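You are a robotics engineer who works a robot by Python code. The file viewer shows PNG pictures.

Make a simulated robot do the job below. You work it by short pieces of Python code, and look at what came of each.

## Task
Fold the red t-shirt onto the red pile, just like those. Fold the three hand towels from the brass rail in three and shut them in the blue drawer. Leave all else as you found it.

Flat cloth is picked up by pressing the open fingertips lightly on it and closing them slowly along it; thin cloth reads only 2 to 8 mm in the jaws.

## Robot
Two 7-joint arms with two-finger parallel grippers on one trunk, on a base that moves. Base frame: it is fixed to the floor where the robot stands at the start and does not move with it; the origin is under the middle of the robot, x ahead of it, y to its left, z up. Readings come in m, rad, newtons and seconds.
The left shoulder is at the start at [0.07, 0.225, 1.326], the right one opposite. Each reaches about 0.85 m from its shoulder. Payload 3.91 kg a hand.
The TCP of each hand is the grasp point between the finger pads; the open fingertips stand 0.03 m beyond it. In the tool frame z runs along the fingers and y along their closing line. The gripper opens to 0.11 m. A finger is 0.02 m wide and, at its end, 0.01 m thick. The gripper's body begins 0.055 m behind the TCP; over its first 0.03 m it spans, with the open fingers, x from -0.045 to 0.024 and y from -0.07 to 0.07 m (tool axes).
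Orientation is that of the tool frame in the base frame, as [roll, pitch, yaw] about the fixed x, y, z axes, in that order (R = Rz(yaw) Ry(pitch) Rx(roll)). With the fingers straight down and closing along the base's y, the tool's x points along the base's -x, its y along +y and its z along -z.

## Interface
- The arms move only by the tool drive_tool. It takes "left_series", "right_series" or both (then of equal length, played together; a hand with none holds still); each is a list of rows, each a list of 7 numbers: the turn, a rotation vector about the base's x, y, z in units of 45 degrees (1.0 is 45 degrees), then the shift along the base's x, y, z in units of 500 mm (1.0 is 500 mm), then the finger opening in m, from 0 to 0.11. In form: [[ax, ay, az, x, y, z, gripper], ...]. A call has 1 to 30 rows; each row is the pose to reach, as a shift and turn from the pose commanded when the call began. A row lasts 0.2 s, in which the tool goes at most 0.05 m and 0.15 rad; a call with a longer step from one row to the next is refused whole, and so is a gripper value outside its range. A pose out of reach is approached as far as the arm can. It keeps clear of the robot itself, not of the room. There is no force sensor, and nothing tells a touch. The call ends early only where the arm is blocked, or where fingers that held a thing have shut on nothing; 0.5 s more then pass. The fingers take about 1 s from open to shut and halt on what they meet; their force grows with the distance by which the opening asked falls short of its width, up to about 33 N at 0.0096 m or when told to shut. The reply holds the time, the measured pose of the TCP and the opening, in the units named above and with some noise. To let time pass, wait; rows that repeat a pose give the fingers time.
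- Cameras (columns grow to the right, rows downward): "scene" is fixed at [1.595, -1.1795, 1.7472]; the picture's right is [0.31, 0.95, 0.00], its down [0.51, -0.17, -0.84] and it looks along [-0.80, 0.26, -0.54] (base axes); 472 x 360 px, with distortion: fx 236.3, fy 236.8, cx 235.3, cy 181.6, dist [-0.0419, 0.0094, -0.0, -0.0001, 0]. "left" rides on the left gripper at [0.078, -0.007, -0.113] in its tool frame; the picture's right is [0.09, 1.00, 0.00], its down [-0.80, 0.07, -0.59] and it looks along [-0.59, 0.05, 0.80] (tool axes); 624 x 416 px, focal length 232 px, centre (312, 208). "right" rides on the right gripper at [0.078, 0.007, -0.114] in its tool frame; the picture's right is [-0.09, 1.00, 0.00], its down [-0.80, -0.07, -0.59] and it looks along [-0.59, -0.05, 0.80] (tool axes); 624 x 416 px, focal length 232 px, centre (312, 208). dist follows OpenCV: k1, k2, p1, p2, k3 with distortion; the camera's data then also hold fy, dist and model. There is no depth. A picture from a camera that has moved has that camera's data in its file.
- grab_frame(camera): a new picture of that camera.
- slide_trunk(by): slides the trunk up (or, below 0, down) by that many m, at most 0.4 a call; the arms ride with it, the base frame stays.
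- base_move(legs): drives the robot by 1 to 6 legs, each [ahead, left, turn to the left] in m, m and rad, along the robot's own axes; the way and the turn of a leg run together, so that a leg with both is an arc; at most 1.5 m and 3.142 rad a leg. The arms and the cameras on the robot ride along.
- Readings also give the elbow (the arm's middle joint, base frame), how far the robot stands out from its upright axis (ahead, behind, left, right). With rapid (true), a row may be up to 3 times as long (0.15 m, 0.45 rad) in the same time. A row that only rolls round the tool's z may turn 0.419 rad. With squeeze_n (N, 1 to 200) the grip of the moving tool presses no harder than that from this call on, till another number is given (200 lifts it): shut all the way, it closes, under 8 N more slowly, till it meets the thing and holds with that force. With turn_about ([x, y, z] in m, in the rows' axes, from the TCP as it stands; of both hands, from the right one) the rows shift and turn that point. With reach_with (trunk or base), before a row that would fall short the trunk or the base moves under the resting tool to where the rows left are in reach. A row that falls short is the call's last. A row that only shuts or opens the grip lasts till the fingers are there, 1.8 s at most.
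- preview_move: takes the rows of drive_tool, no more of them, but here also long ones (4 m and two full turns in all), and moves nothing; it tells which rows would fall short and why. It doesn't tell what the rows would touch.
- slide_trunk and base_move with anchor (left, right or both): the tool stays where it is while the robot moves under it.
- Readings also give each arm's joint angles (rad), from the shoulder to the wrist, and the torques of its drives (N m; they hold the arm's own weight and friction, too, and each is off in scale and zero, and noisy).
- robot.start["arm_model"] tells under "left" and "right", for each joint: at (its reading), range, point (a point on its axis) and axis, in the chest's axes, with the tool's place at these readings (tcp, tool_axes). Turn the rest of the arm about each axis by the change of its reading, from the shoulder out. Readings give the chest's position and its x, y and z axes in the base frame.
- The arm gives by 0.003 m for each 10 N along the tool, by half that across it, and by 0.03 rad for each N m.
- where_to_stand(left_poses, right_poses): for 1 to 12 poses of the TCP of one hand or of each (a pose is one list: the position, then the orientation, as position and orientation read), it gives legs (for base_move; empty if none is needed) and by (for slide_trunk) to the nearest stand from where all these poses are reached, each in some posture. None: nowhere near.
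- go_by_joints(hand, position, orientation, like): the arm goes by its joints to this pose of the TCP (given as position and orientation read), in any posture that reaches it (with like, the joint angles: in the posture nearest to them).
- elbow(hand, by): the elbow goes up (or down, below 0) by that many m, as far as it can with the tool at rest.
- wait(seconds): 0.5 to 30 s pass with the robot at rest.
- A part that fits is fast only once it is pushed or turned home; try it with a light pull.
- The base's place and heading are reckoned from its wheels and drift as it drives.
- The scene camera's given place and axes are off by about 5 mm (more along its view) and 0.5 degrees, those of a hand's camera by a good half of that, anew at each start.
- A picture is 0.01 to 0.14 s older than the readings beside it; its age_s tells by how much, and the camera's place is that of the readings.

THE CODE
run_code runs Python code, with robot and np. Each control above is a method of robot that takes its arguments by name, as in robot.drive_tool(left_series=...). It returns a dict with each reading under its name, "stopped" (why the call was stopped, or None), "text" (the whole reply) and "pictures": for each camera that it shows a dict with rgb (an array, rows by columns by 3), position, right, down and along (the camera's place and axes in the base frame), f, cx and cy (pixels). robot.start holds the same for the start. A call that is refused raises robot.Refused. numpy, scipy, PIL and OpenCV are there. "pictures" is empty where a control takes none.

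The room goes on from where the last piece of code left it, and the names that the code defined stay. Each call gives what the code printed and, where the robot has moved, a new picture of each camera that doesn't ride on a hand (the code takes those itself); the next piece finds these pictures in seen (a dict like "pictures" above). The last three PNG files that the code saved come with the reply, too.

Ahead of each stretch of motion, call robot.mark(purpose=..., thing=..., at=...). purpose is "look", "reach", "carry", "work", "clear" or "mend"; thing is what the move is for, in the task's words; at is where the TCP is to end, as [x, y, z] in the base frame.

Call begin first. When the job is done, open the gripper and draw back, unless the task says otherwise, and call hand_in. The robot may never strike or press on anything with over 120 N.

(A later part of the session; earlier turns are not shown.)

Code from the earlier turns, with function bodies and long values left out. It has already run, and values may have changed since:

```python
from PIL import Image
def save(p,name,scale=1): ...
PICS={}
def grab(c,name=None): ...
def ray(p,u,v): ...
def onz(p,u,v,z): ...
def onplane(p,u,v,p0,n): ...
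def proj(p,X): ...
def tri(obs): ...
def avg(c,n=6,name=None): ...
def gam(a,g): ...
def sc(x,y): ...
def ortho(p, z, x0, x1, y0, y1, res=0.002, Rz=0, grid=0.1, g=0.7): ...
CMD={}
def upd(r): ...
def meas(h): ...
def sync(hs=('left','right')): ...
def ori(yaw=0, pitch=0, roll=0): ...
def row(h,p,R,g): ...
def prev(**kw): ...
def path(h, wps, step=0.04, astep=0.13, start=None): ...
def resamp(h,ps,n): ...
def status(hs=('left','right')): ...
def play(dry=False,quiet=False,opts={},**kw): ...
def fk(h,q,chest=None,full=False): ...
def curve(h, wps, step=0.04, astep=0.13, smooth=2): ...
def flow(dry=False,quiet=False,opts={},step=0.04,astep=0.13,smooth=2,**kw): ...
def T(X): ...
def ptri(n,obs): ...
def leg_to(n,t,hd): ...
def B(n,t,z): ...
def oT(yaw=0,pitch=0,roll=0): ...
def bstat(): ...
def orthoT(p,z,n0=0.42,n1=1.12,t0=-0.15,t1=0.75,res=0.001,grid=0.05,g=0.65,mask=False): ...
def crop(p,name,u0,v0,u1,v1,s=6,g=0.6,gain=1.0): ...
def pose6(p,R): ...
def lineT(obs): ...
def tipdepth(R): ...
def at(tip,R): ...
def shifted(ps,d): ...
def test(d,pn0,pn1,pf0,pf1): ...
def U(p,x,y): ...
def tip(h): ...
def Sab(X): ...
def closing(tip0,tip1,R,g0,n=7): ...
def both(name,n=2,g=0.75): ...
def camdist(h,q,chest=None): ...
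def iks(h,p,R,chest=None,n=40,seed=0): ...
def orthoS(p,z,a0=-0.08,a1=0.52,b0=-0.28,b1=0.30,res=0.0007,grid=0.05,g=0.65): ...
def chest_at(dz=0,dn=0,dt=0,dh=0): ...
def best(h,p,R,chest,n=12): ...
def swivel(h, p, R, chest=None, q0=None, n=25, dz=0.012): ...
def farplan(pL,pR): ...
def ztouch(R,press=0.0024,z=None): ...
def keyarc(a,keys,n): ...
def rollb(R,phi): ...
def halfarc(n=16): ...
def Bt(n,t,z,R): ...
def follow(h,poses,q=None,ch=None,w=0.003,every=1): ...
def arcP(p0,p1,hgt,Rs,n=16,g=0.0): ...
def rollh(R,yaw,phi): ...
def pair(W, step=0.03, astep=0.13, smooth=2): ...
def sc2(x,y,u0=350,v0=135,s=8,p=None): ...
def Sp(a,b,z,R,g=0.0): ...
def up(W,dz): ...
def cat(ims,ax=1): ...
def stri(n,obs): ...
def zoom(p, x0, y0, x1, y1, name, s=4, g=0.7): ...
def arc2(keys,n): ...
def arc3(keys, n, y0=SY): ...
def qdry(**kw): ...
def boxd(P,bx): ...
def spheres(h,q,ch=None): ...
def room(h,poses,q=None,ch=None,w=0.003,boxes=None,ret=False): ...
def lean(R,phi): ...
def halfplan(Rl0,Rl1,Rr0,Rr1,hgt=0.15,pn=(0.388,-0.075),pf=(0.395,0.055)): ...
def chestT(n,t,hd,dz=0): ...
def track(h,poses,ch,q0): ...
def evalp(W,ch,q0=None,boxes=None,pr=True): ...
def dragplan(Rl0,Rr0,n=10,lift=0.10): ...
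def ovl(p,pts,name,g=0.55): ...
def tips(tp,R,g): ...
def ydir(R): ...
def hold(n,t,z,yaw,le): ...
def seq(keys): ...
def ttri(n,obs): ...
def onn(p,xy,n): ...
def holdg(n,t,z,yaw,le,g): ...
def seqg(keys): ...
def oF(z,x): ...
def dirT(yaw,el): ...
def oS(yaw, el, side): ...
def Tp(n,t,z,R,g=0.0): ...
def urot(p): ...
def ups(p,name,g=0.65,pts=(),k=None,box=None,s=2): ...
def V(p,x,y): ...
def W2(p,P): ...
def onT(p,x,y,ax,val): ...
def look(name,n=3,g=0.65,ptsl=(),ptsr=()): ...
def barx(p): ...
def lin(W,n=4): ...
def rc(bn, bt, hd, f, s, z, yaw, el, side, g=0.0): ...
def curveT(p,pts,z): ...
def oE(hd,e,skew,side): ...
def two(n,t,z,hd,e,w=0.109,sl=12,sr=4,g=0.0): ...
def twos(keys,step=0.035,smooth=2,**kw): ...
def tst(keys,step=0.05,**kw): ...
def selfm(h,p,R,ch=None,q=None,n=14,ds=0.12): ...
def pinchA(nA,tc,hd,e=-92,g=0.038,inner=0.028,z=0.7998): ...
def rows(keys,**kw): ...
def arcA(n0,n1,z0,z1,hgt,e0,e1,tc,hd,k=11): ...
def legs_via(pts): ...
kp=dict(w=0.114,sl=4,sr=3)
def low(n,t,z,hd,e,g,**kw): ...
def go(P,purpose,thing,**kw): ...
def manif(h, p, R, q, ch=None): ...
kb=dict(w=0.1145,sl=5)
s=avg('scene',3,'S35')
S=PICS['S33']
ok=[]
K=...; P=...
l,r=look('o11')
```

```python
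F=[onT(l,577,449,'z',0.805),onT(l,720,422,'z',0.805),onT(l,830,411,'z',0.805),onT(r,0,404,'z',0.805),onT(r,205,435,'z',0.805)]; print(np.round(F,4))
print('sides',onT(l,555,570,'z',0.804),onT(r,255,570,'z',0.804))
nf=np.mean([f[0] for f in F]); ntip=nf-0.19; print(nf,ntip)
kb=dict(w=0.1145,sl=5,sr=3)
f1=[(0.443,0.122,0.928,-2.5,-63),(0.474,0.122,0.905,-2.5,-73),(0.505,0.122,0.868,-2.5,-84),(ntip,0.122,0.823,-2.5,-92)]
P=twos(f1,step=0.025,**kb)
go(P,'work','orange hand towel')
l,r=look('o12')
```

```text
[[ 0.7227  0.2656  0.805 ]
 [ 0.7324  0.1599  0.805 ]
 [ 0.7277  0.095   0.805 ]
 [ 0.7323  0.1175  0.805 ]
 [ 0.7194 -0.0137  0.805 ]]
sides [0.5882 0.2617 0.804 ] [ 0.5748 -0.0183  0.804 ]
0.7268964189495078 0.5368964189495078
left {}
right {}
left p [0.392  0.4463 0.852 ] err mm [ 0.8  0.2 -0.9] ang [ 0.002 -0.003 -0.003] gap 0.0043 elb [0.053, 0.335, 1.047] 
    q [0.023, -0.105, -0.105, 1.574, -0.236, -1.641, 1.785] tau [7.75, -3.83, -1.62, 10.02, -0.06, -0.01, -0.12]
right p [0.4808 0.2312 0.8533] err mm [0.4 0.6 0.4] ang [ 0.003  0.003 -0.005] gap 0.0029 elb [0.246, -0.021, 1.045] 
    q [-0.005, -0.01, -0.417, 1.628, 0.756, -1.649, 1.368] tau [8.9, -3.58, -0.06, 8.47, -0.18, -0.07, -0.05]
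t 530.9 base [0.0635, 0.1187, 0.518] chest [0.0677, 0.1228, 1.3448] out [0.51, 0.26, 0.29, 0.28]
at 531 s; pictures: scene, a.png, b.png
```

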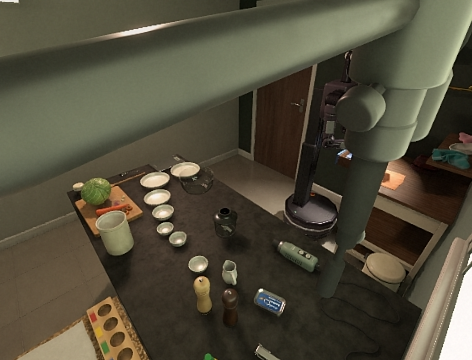

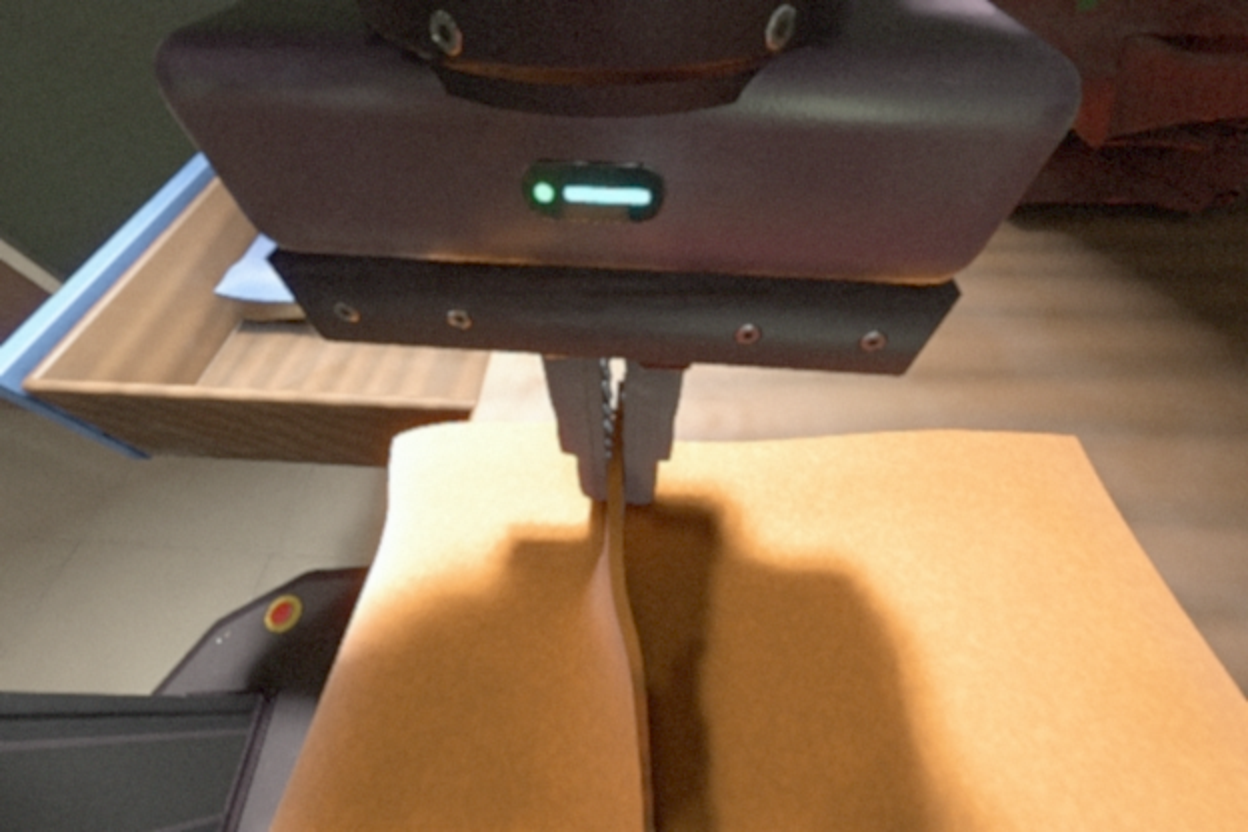

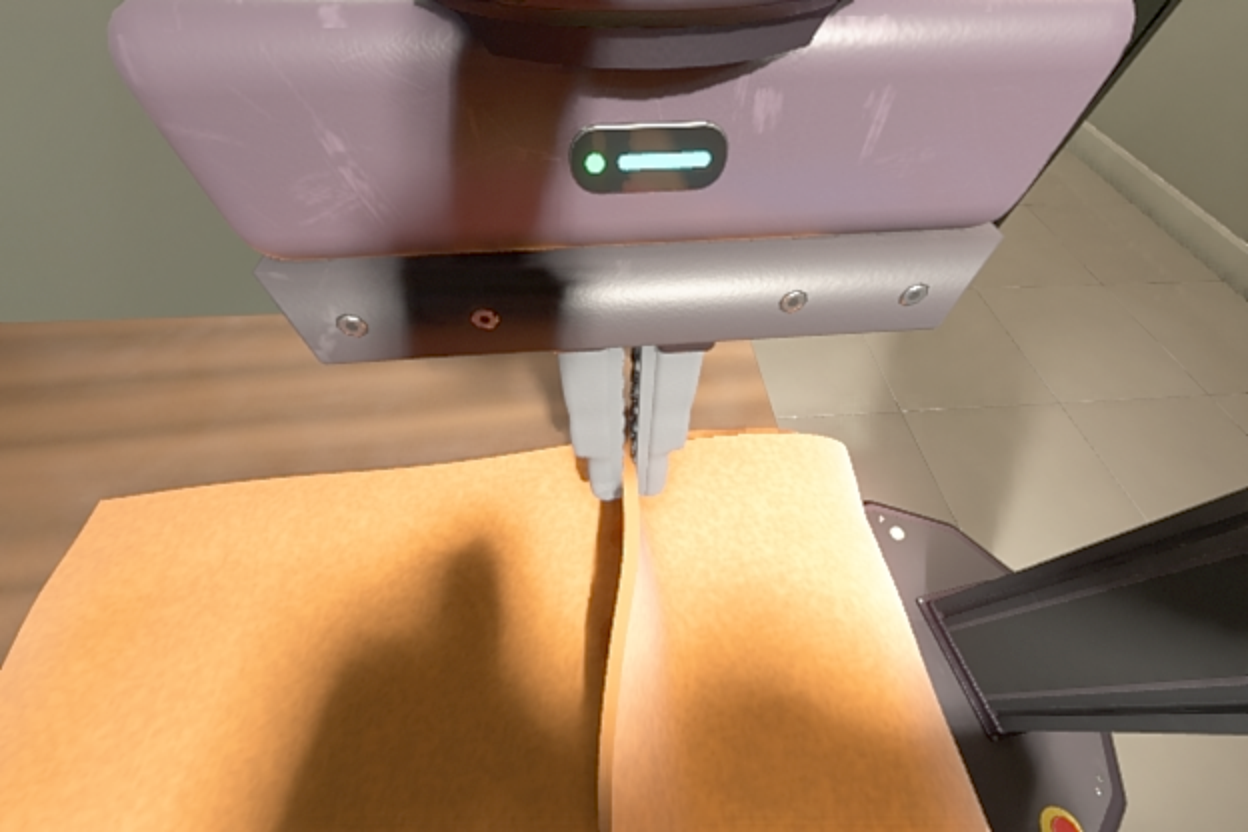

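```python
print('crease',onT(l,392,442,'z',0.807),onT(l,272,830,'z',0.807),onT(r,845,445,'z',0.807),onT(r,987,830,'z',0.807))
print('far',onT(l,1075,437,'z',0.805),onT(l,1246,703,'z',0.805),onT(r,100,501,'z',0.805),onT(r,0,668,'z',0.805))
rel=[(0.543,0.122,0.822,-2.5,-93,dict(g=0.012)),(0.553,0.122,0.821,-2.5,-94,dict(g=0.028)),(0.567,0.122,0.821,-2.5,-94,dict(g=0.038)),(0.583,0.122,0.822,-2.5,-93,dict(g=0.038))]
P1=rows(rel,**kb)
sv={h:list(CMD[h]) for h in CMD}
for h in P1: CMD[h]=list(P1[h][-1])
P2=twos([(0.63,0.124,0.835,-1.8,-90),(0.705,0.126,0.838,-0.5,-86)],step=0.03,smooth=1,g=0.038,w=0.114,sl=4,sr=3)
CMD.update(sv)
P={h:P1[h]+P2[h] for h in P1}
go(P,'work','orange hand towel')
l,r=look('o13')
```

```text
crease [0.446 0.257 0.807] [0.4495 0.1365 0.807 ] [ 0.437 -0.004  0.807] [0.4464 0.1161 0.807 ]
far [0.7179 0.2658 0.805 ] [0.7259 0.1776 0.805 ] [ 0.7205 -0.0133  0.805 ] [0.7246 0.04   0.805 ]
left {}
right {}
left p [0.5362 0.5173 0.8675] err mm [ 0.5  0.4 -0.4] ang [0.001 0.002 0.003] gap 0.0382 elb [0.177, 0.406, 1.1] 
    q [0.538, -0.105, -0.106, 0.967, -0.209, -1.433, 1.831] tau [13.7, -4.14, -0.96, 9.72, -0.05, 0.03, -0.08]
right p [0.6315 0.3068 0.8681] err mm [-0.2  0.7  0.2] ang [ 0.003  0.002 -0.002] gap 0.0379 elb [0.338, 0.07, 1.084] 
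    q [0.433, -0.141, -0.154, 1.114, 0.298, -1.471, 1.562] tau [17.21, -3.21, -0.9, 8.79, -0.09, 0.08, -0.02]
t 534.4 base [0.0635, 0.1187, 0.518] chest [0.0695, 0.1239, 1.3453] out [0.66, 0.26, 0.29, 0.29]
at 534 s; pictures: scene, a.png, b.png
```

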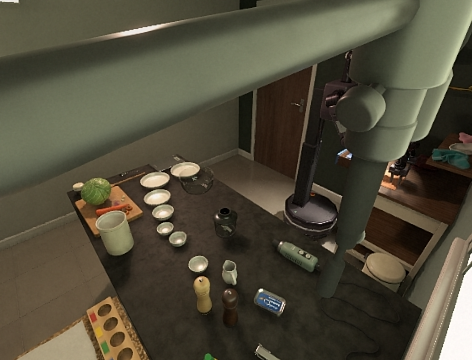

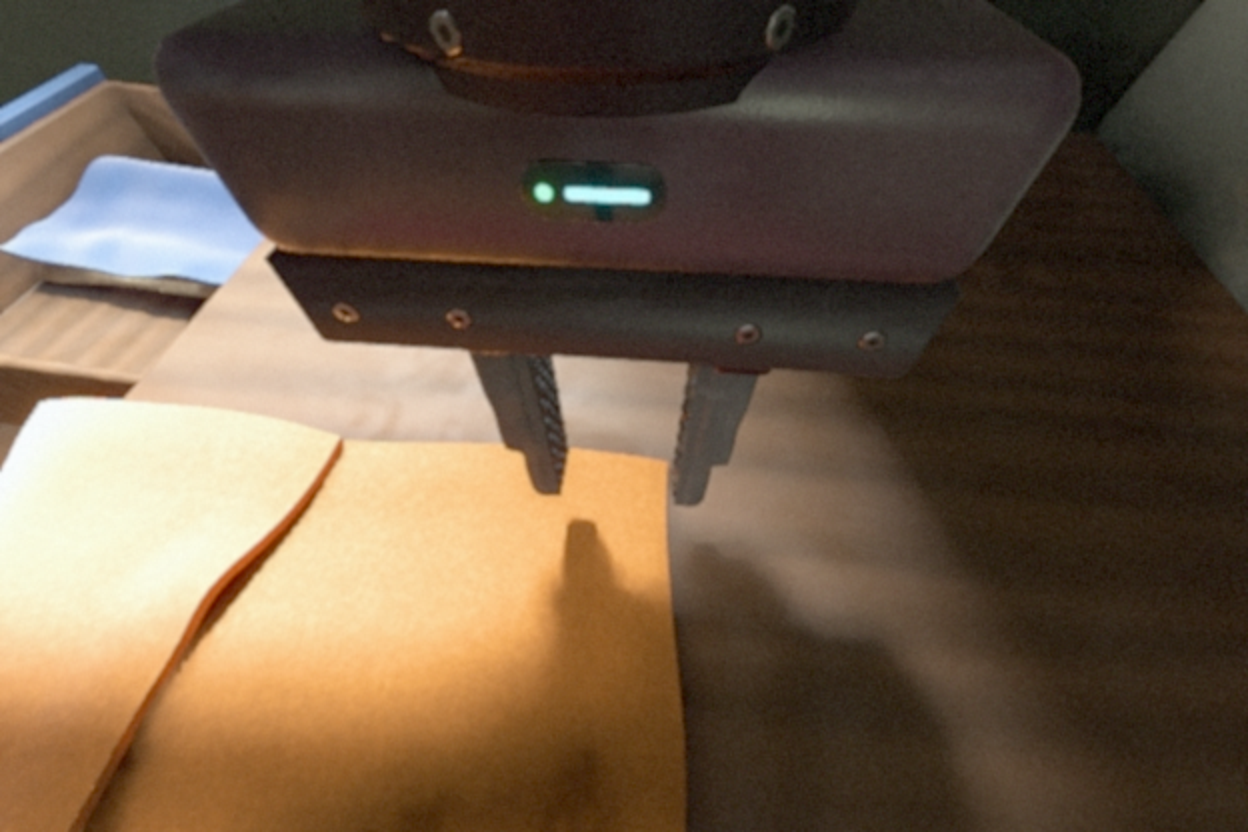

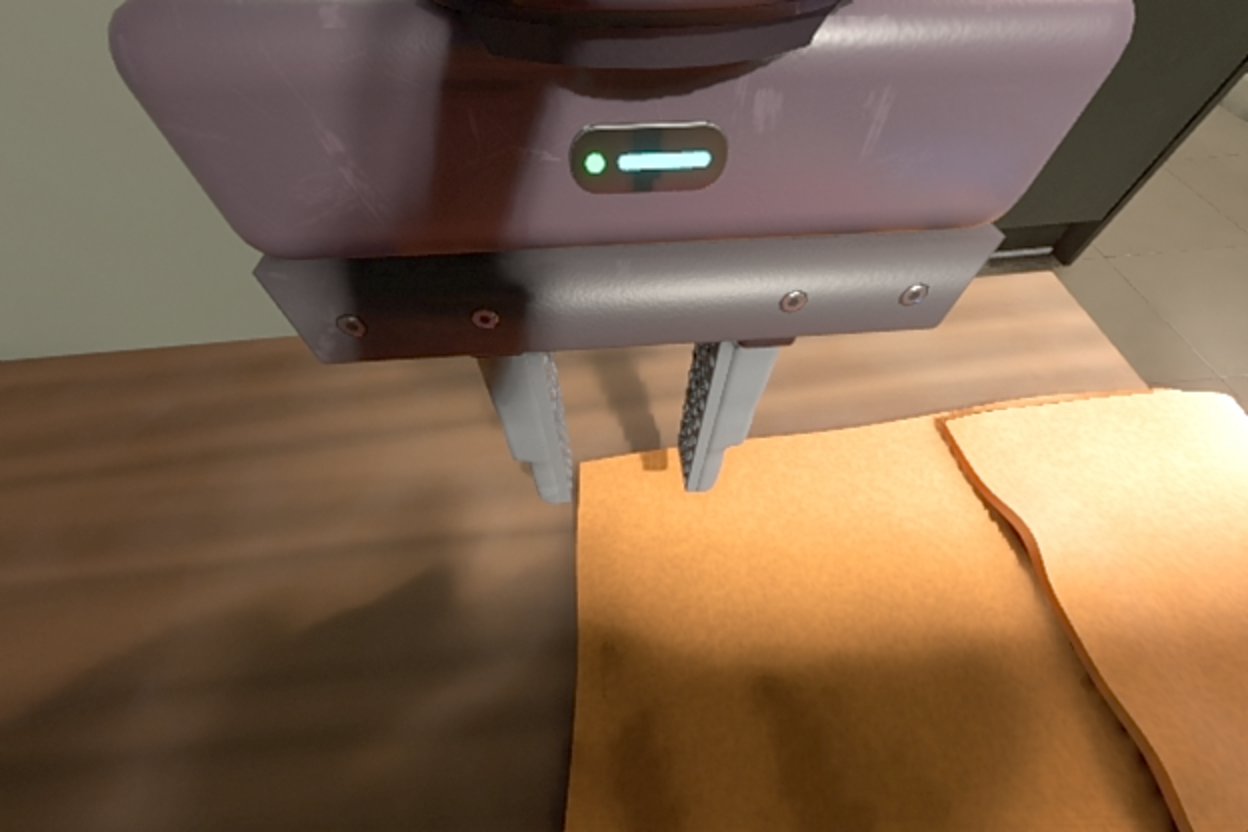

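```python
FL=[onT(l,x,y,'z',0.805) for x,y in [(667,461),(668,520),(684,740)]]; FR=[onT(r,x,y,'z',0.805) for x,y in [(580,463),(577,525),(572,740)]]
print(np.round(FL,4),np.round(FR,4))
print('flap',onT(l,341,440,'z',0.811),onT(l,80,828,'z',0.811),onT(r,938,421,'z',0.811),onT(r,1185,828,'z',0.811))
print('crease',onT(l,40,403,'z',0.812),onT(l,125,399,'z',0.8),onT(r,1235,398,'z',0.812),onT(r,1152,388,'z',0.8))
nL,nR=FL[1][0],FR[1][0]; tc=(FL[0][1]+FR[0][1])/2; hdp=float(-np.degrees((nL-nR)/0.228)); print(nL,nR,tc,hdp)
dn,cl,nj=pinchA((nL+nR)/2,tc,hdp,g=0.043,inner=0.033)
Pd=twos(dn,step=0.018,smooth=0.5,**kp); Pc=rows(cl,**kp)
print(qdry(**{h:Pd[h]+Pc[h] for h in Pd}))
```

```text
[[0.7257 0.2659 0.805 ]
 [0.727  0.2392 0.805 ]
 [0.7344 0.1663 0.805 ]] [[ 0.7227 -0.0128  0.805 ]
 [ 0.7253  0.0152  0.805 ]
 [ 0.7301  0.0866  0.805 ]]
flap [0.5893 0.2571 0.811 ] [0.5689 0.1337 0.811 ] [ 0.5689 -0.0095  0.811 ] [0.5642 0.1219 0.811 ]
crease [0.4644 0.2594 0.812 ] [0.4813 0.2717 0.8   ] [ 0.448  -0.0034  0.812 ] [ 0.4604 -0.0193  0.8   ]
0.7269808087890339 0.7252694816930761 0.12659359193060768 -0.4300518419507041
every row is in reach
at 534 s; pictures: scene
```

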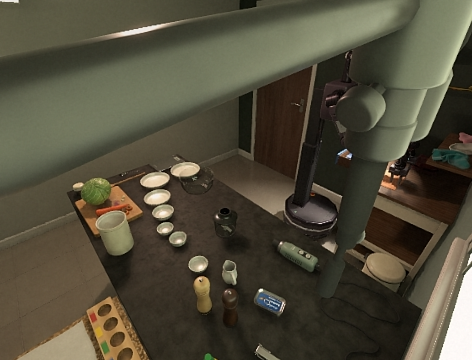

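```python
robot.mark(purpose='reach',thing='orange hand towel',at=[float(x) for x in Pc['left'][-1][0]])
play(**{h:Pd[h]+Pc[h] for h in Pd})
l,r=look('o14')
```

```text
left p [0.5348 0.517  0.8335] err mm [3.8 1.6 3.8] ang [ 0.003 -0.002 -0.001] gap 0.0045 elb [0.203, 0.418, 1.122] 
    q [0.658, -0.117, -0.093, 0.686, -0.176, -1.374, 1.794] tau [9.78, -1.91, -0.41, 6.19, -0.11, -0.52, -0.05]
right p [0.6303 0.3075 0.8332] err mm [3.  2.8 3.5] ang [0.006 0.002 0.   ] gap 0.0045 elb [0.357, 0.089, 1.101] 
    q [0.534, -0.168, -0.08, 0.867, 0.269, -1.428, 1.553] tau [13.05, -2.52, -0.78, 5.79, 0.07, -0.59, -0.13]
t 536.4 base [0.0636, 0.1187, 0.518] chest [0.069, 0.1235, 1.3453] out [0.67, 0.26, 0.29, 0.29]
at 536 s; pictures: scene, a.png, b.png
```

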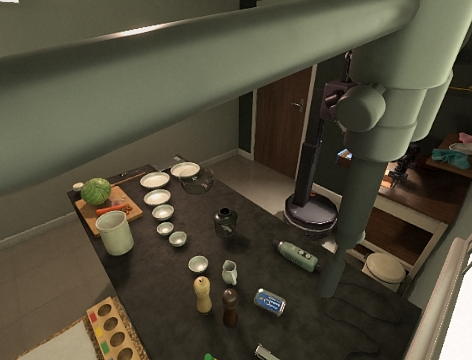

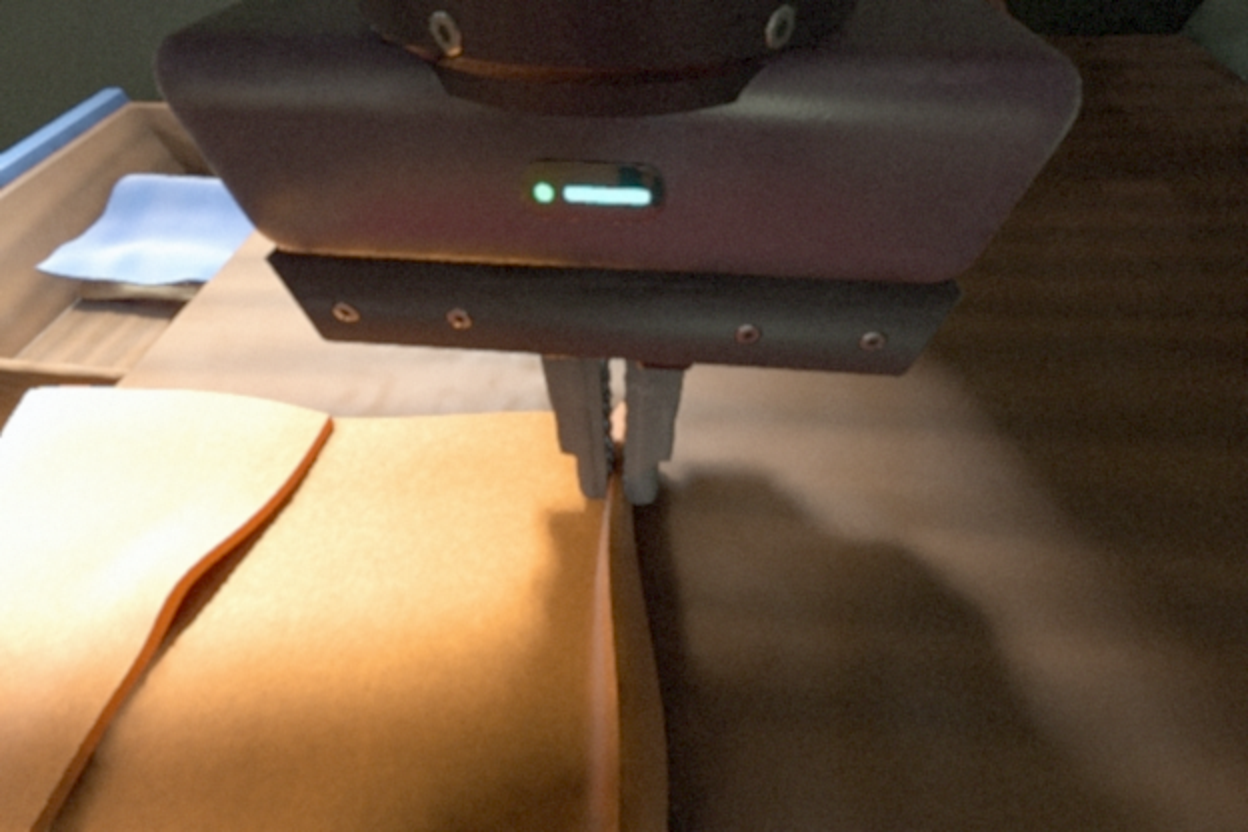

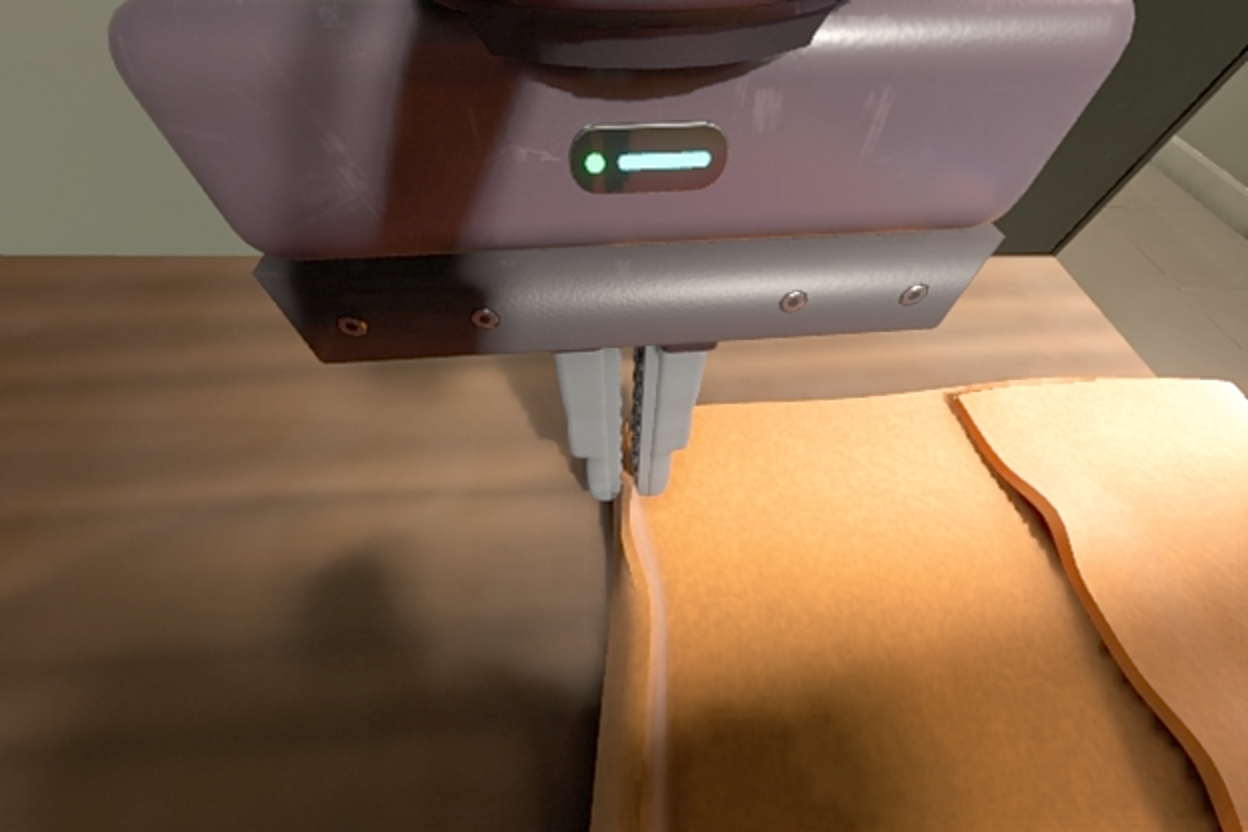

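```python
A=arcA(nj,0.469,0.803,0.836,0.098,-92,-35,tc,hdp)
A=[(a[0],tc-0.004*i/10,a[2],hdp+(-2.5-hdp)*i/10,a[4]) for i,a in enumerate(A)]
P=twos(A,step=0.028,smooth=1,**kp)
go(P,'work','orange hand towel')
l,r=look('o15')
ups(l,'a.png',box=(350,480,832,800),s=2,g=0.7); ups(r,'b.png',box=(0,480,482,800),s=2,g=0.7);
```

```text
left {'sideN': (0.076, 'hand', 13)}
right {}
left p [0.306  0.4073 0.8531] err mm [-0.2  0.1 -0.1] ang [-0.001  0.004  0.001] gap 0.0043 elb [-0.16, 0.418, 1.109] 
    q [-0.518, 0.541, -0.67, 1.925, 0.494, -0.316, 1.883] tau [0.7, 1.22, 1.21, 9.85, 0.54, 0.58, -0.12]
right p [0.395  0.194  0.8536] err mm [0.2 0.8 0.4] ang [0.004 0.003 0.006] gap 0.0038 elb [0.283, -0.171, 1.079] 
    q [-0.11, 0.539, -1.36, 1.799, 1.241, -0.536, 1.984] tau [2.29, 0.04, 1.76, 7.73, 0.65, 0.95, -0.06]
t 540.0 base [0.0635, 0.1187, 0.518] chest [0.0657, 0.1219, 1.3452] out [0.38, 0.26, 0.45, 0.43]
at 540 s; pictures: scene, a.png, b.png
```

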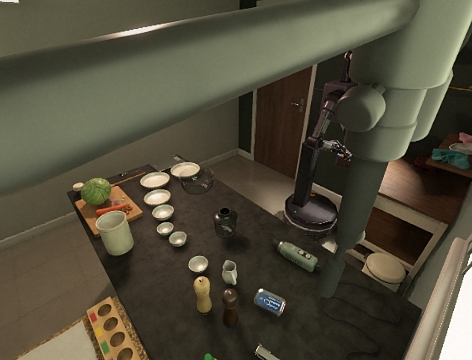

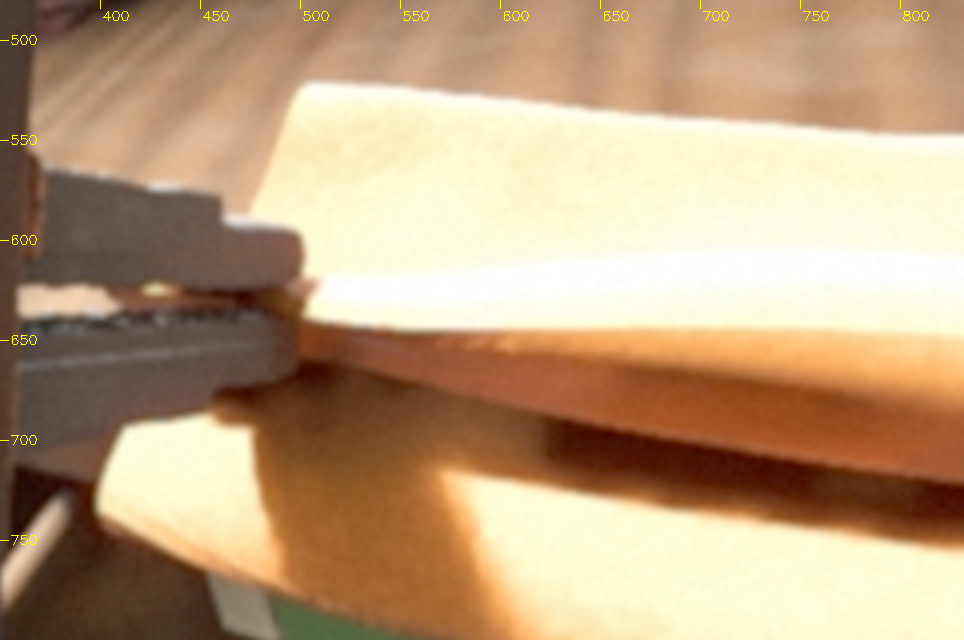

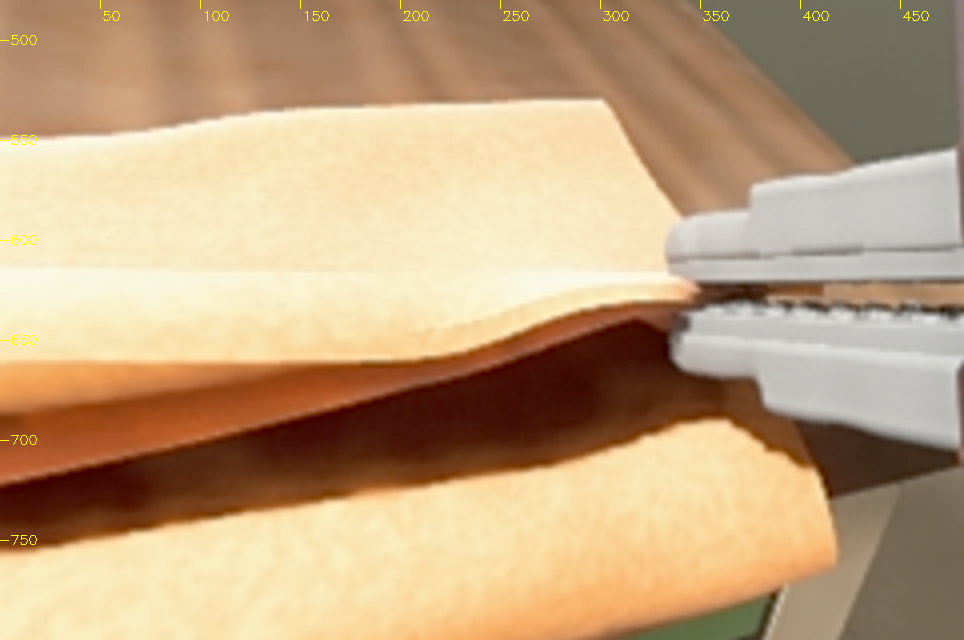

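```python
print('crease1',onT(l,398,735,'t',0.258),onT(l,398,735,'z',0.798),onT(r,418,760,'t',-0.008),onT(r,418,760,'z',0.798))
ttri('L crease',[V(l,401,722),V(PICS['Lo14'],30,392)]); ttri('R crease',[V(r,416,745),V(PICS['Ro14'],1232,383)])
for z in (0.815,0.822): print('crease2',z,onT(l,500,523,'z',z),onT(l,830,548,'z',z),onT(r,301,531,'z',z))
print(T(tip('left')),T(tip('right')))
ups(l,'a.png',g=0.9);ups(r,'b.png',g=0.9);
```

```text
crease1 [0.4378 0.258  0.8127] [0.4486 0.2687 0.798 ] [ 0.4292 -0.008   0.7965] [ 0.4283 -0.007   0.798 ]
L crease [0.451 0.266 0.803] [[0.6, -1.0], [0.1, 1.1]]
R crease [ 0.433 -0.01   0.801] [[1.4, 2.0], [0.1, -2.0]]
crease2 0.815 [0.6031 0.2758 0.815 ] [0.5649 0.1287 0.815 ] [ 0.5797 -0.0182  0.815 ]
crease2 0.822 [0.5875 0.2694 0.822 ] [0.5517 0.1316 0.822 ] [ 0.5653 -0.0118  0.822 ]
[0.4738 0.2367 0.8358] [0.4645 0.0096 0.8364]
at 540 s; pictures: a.png, b.png
```

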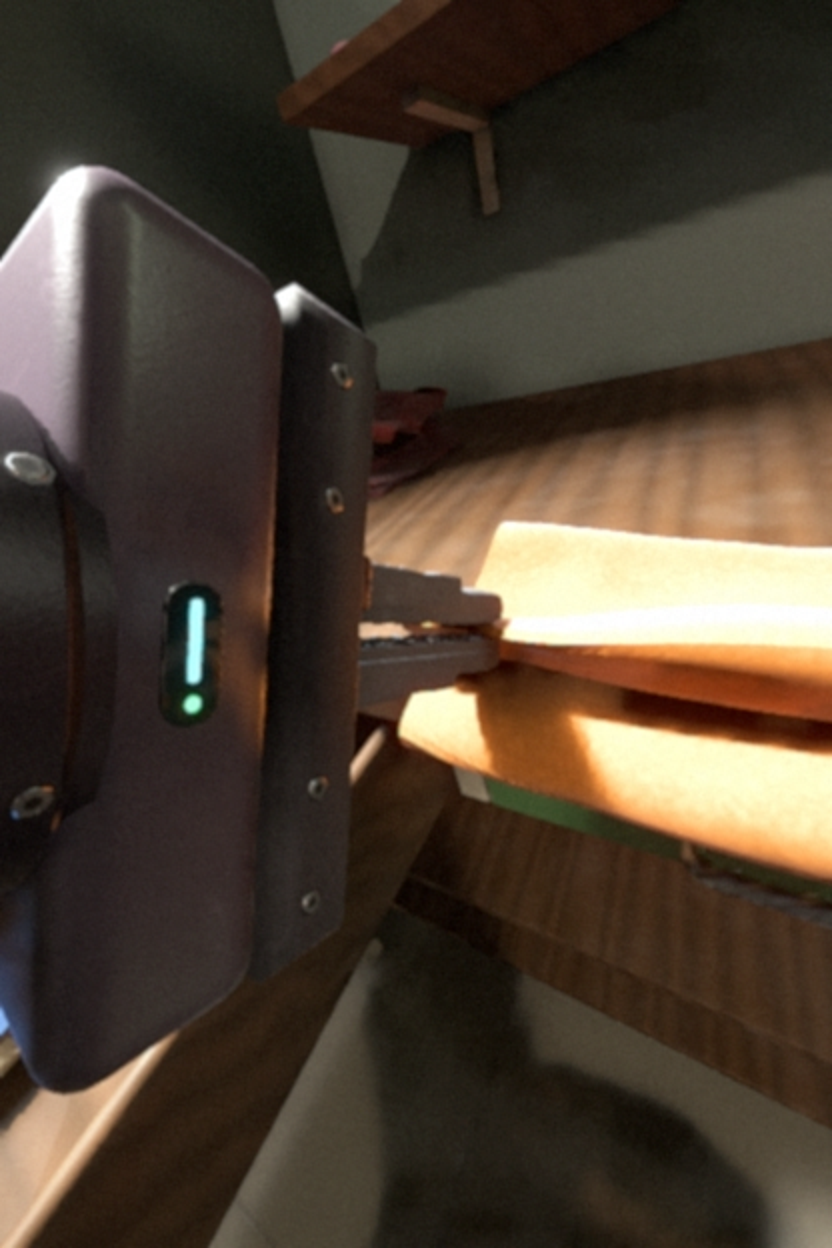

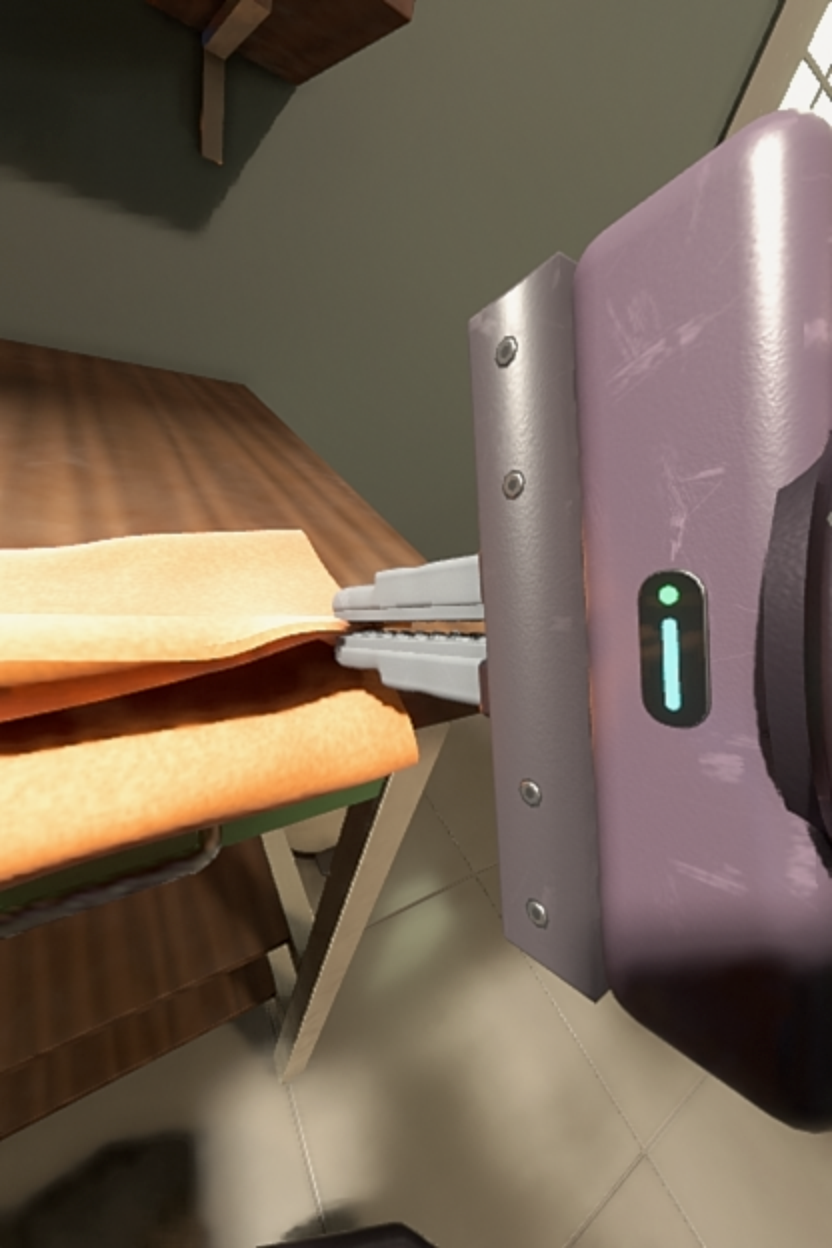

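```python
relB=[(0.468,0.1226,0.840,-2.5,-34,dict(g=0.012,**kp)),(0.464,0.1226,0.842,-2.5,-33,dict(g=0.018,**kp)),(0.448,0.1226,0.842,-2.5,-32,dict(g=0.02,**kp)),(0.425,0.1226,0.842,-2.5,-29,dict(g=0.036,**kp)),(0.40,0.123,0.825,-2.5,-24,dict(g=0.05,w=0.112,sl=7,sr=1))]
P=twos(relB,step=0.013,smooth=0.5); print(len(P['left']))
go(P,'clear','orange hand towel')
l,r=look('o16',g=0.9)
```

```text
7
left {'sideN': (0.043, 'hand', 6)}
right {}
left p [0.2402 0.3767 0.8375] err mm [-0.9 -0.3  0.4] ang [-0.005 -0.     0.005] gap 0.0504 elb [-0.1899, 0.409, 1.132] 
    q [-0.66, 0.572, -0.735, 1.805, 0.623, 0.131, 1.913] tau [-2.14, 1.25, -0.78, 8.96, 0.67, 0.63, -0.13]
right p [0.3278 0.1666 0.8375] err mm [-0.5  0.5  0.3] ang [0.008 0.005 0.006] gap 0.0501 elb [0.194, -0.17, 1.078] 
    q [-0.387, 0.374, -1.251, 1.593, 1.325, -0.072, 1.977] tau [-2.12, -1.36, -2.02, 7.4, 0.72, 1.0, -0.04]
t 541.9 base [0.0635, 0.1187, 0.518] chest [0.064, 0.1216, 1.3454] out [0.32, 0.26, 0.46, 0.39]
at 542 s; pictures: scene, a.png, b.png
```

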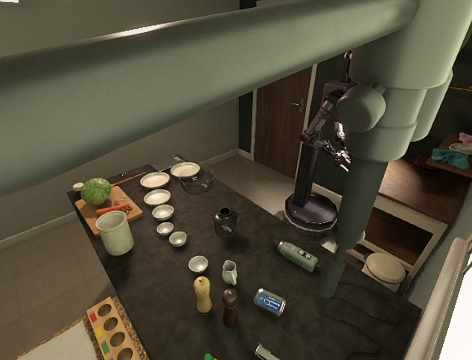

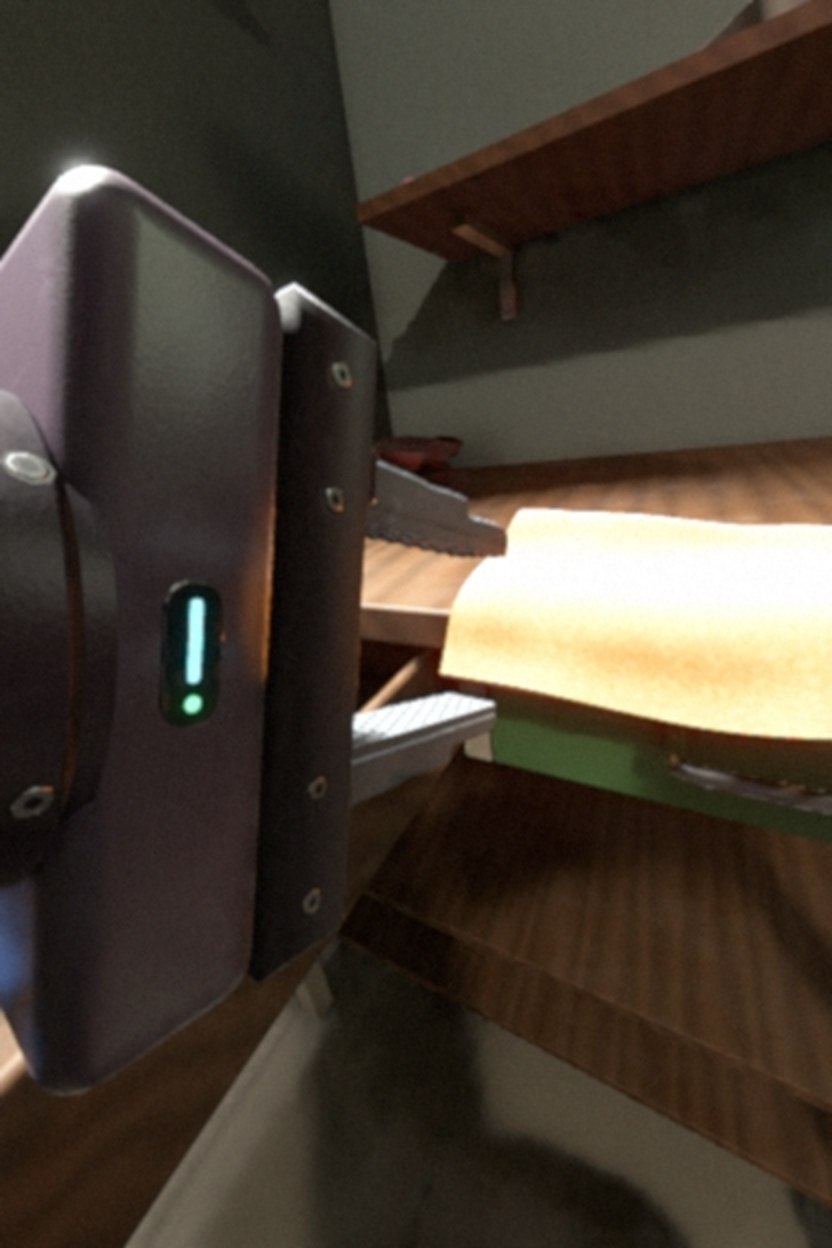

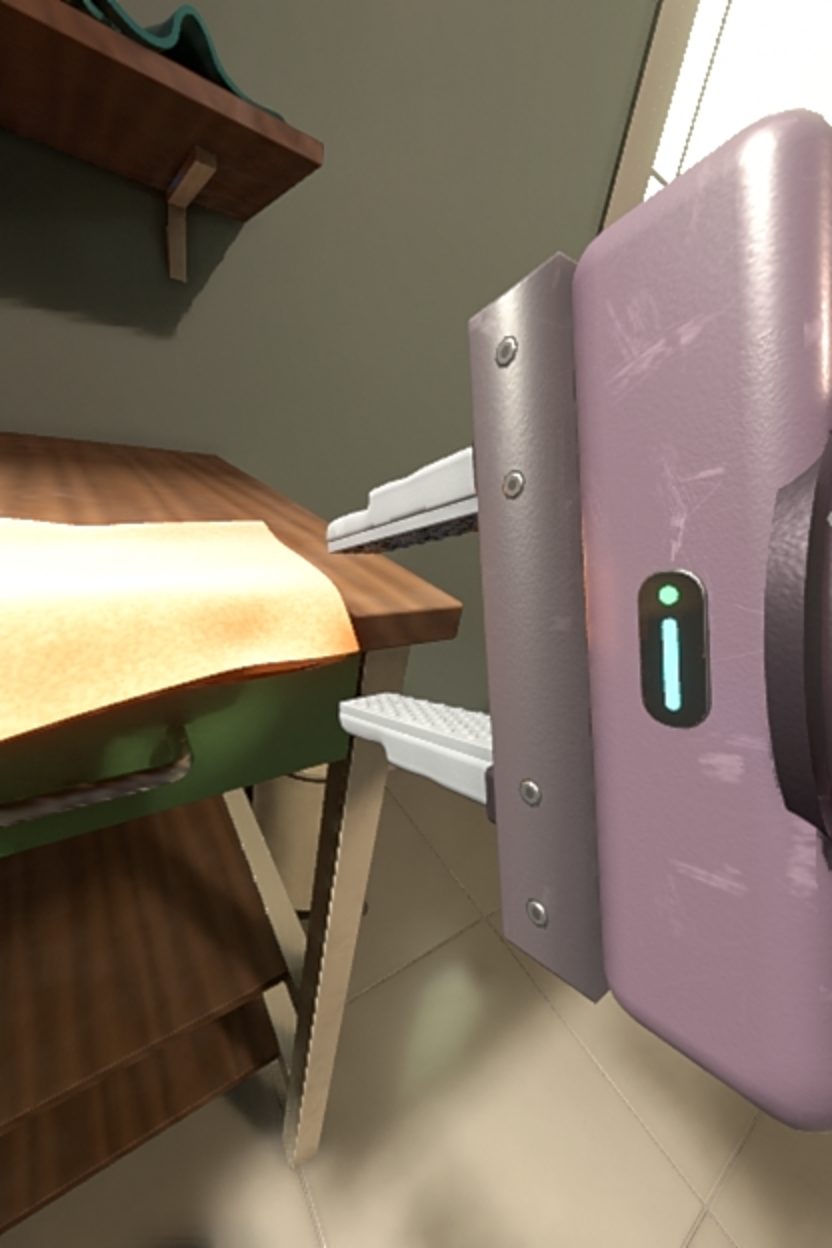

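```python
for t in (0.255,0.26,0.265): print('L',t,onT(l,440,674,'t',t),onT(l,455,602,'t',t))
for t in (-0.004,-0.009,-0.014): print('R',t,onT(r,360,652,'t',t),onT(r,340,592,'t',t))
print('R crease under',onT(r,300,672,'n',0.432),onT(r,200,688,'n',0.434))
print('far',onT(l,519,510,'z',0.822),onT(r,262,521,'z',0.822))
print('table low edge',onT(l,365,637,'z',0.778),onT(l,440,647,'z',0.778),onT(r,456,637,'z',0.778),onT(r,365,650,'z',0.778))
ups(l,'a.png',box=(350,480,832,800),s=2,g=0.9); ups(r,'b.png',box=(0,480,482,800),s=2,g=0.6);
```

```text
L 0.255 [0.4087 0.255  0.7998] [0.4302 0.255  0.8219]
L 0.26 [0.4182 0.26   0.7934] [0.4413 0.26   0.817 ]
L 0.265 [0.4278 0.265  0.7871] [0.4523 0.265  0.8121]
R -0.004 [ 0.4127 -0.004   0.8018] [ 0.4342 -0.004   0.8203]
R -0.009 [ 0.4202 -0.009   0.7972] [ 0.4428 -0.009   0.8166]
R -0.014 [ 0.4276 -0.014   0.7925] [ 0.4514 -0.014   0.8129]
R crease under [0.432  0.0127 0.7849] [0.434  0.053  0.7848]
far [0.6014 0.2744 0.822 ] [ 0.5495 -0.0113  0.822 ]
table low edge [0.47   0.3341 0.778 ] [0.4678 0.2837 0.778 ] [ 0.4491 -0.0963  0.778 ] [ 0.4521 -0.0333  0.778 ]
at 542 s; pictures: a.png, b.png
```

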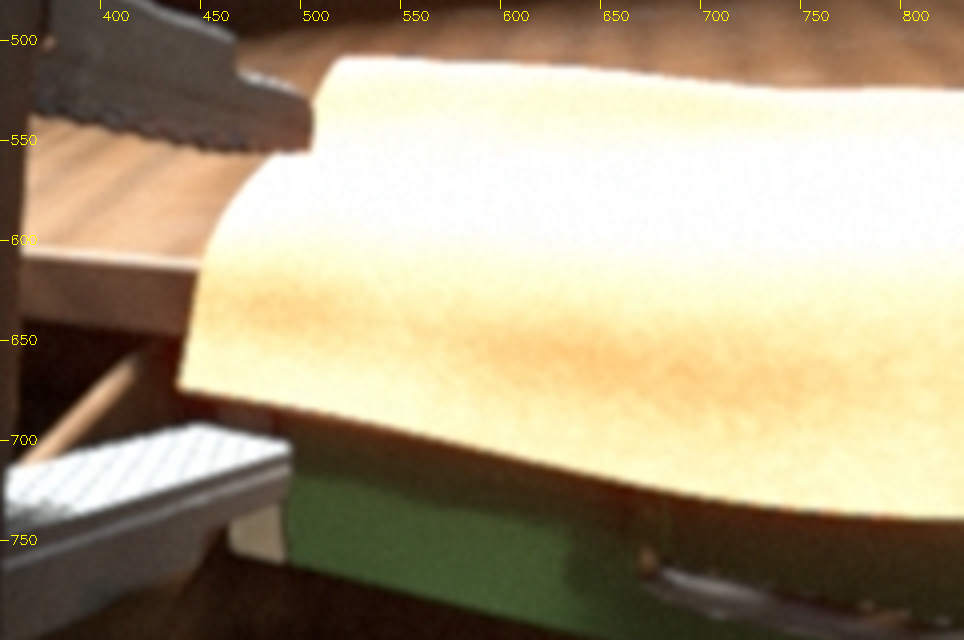

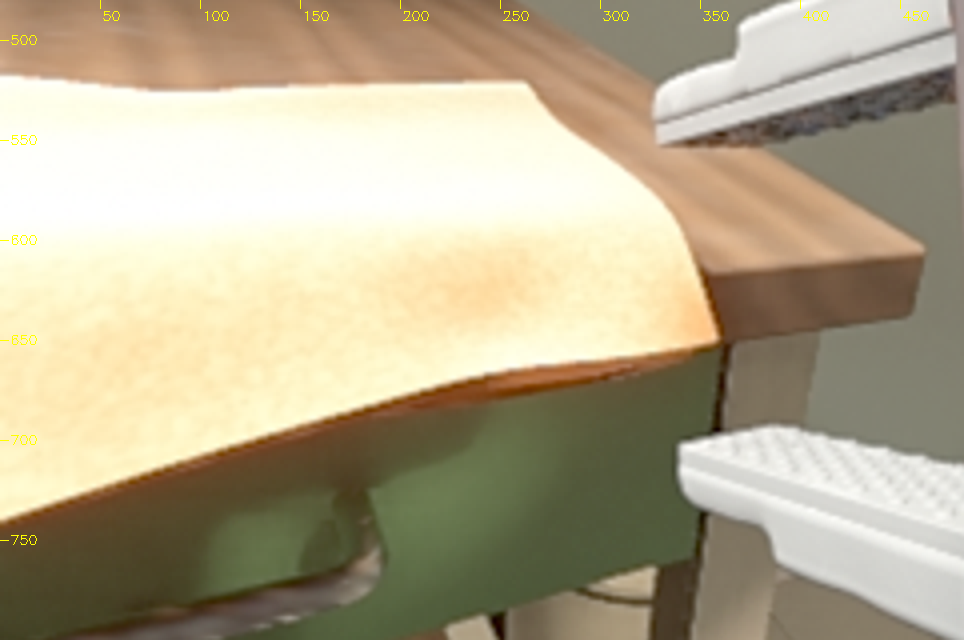

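```python
kg=dict(w=0.112,sl=6,sr=0)
K=[low(0.398,0.125,0.775,-2.6,-19,0.06),low(0.425,0.125,0.771,-2.6,-17,0.062),low(0.455,0.125,0.773,-2.7,-17,0.062)]
P=twos(K,step=0.02,smooth=0.6,**kg)
go(P,'reach','orange hand towel')
l,r=look('o17',g=0.8)
ups(l,'a.png',box=(350,480,832,850),s=2,g=0.8); ups(r,'b.png',box=(0,480,482,850),s=2,g=0.6);
```

```text
left {'front': (0.072, 'wrist', 2), 'sideN': (0.016, 'hand', 3)}
right {}
left p [0.2978 0.4049 0.8121] err mm [ 0.1 -0.2  0.7] ang [-0.     0.003  0.003] gap 0.0622 elb [-0.143, 0.396, 1.093] 
    q [-0.476, 0.445, -0.716, 1.571, 0.578, 0.248, 1.939] tau [-0.02, 1.19, 0.2, 8.64, 0.77, 0.73, -0.09]
right p [0.3837 0.1953 0.8117] err mm [-0.   0.4  0.3] ang [0.001 0.004 0.007] gap 0.0621 elb [0.175, -0.129, 1.065] 
    q [-0.375, 0.213, -1.0, 1.382, 1.145, 0.126, 2.002] tau [-1.4, -2.42, -1.6, 7.19, 0.89, 1.24, 0.03]
t 543.7 base [0.0635, 0.1187, 0.518] chest [0.0647, 0.1218, 1.345] out [0.39, 0.26, 0.42, 0.35]
at 544 s; pictures: scene, a.png, b.png
```

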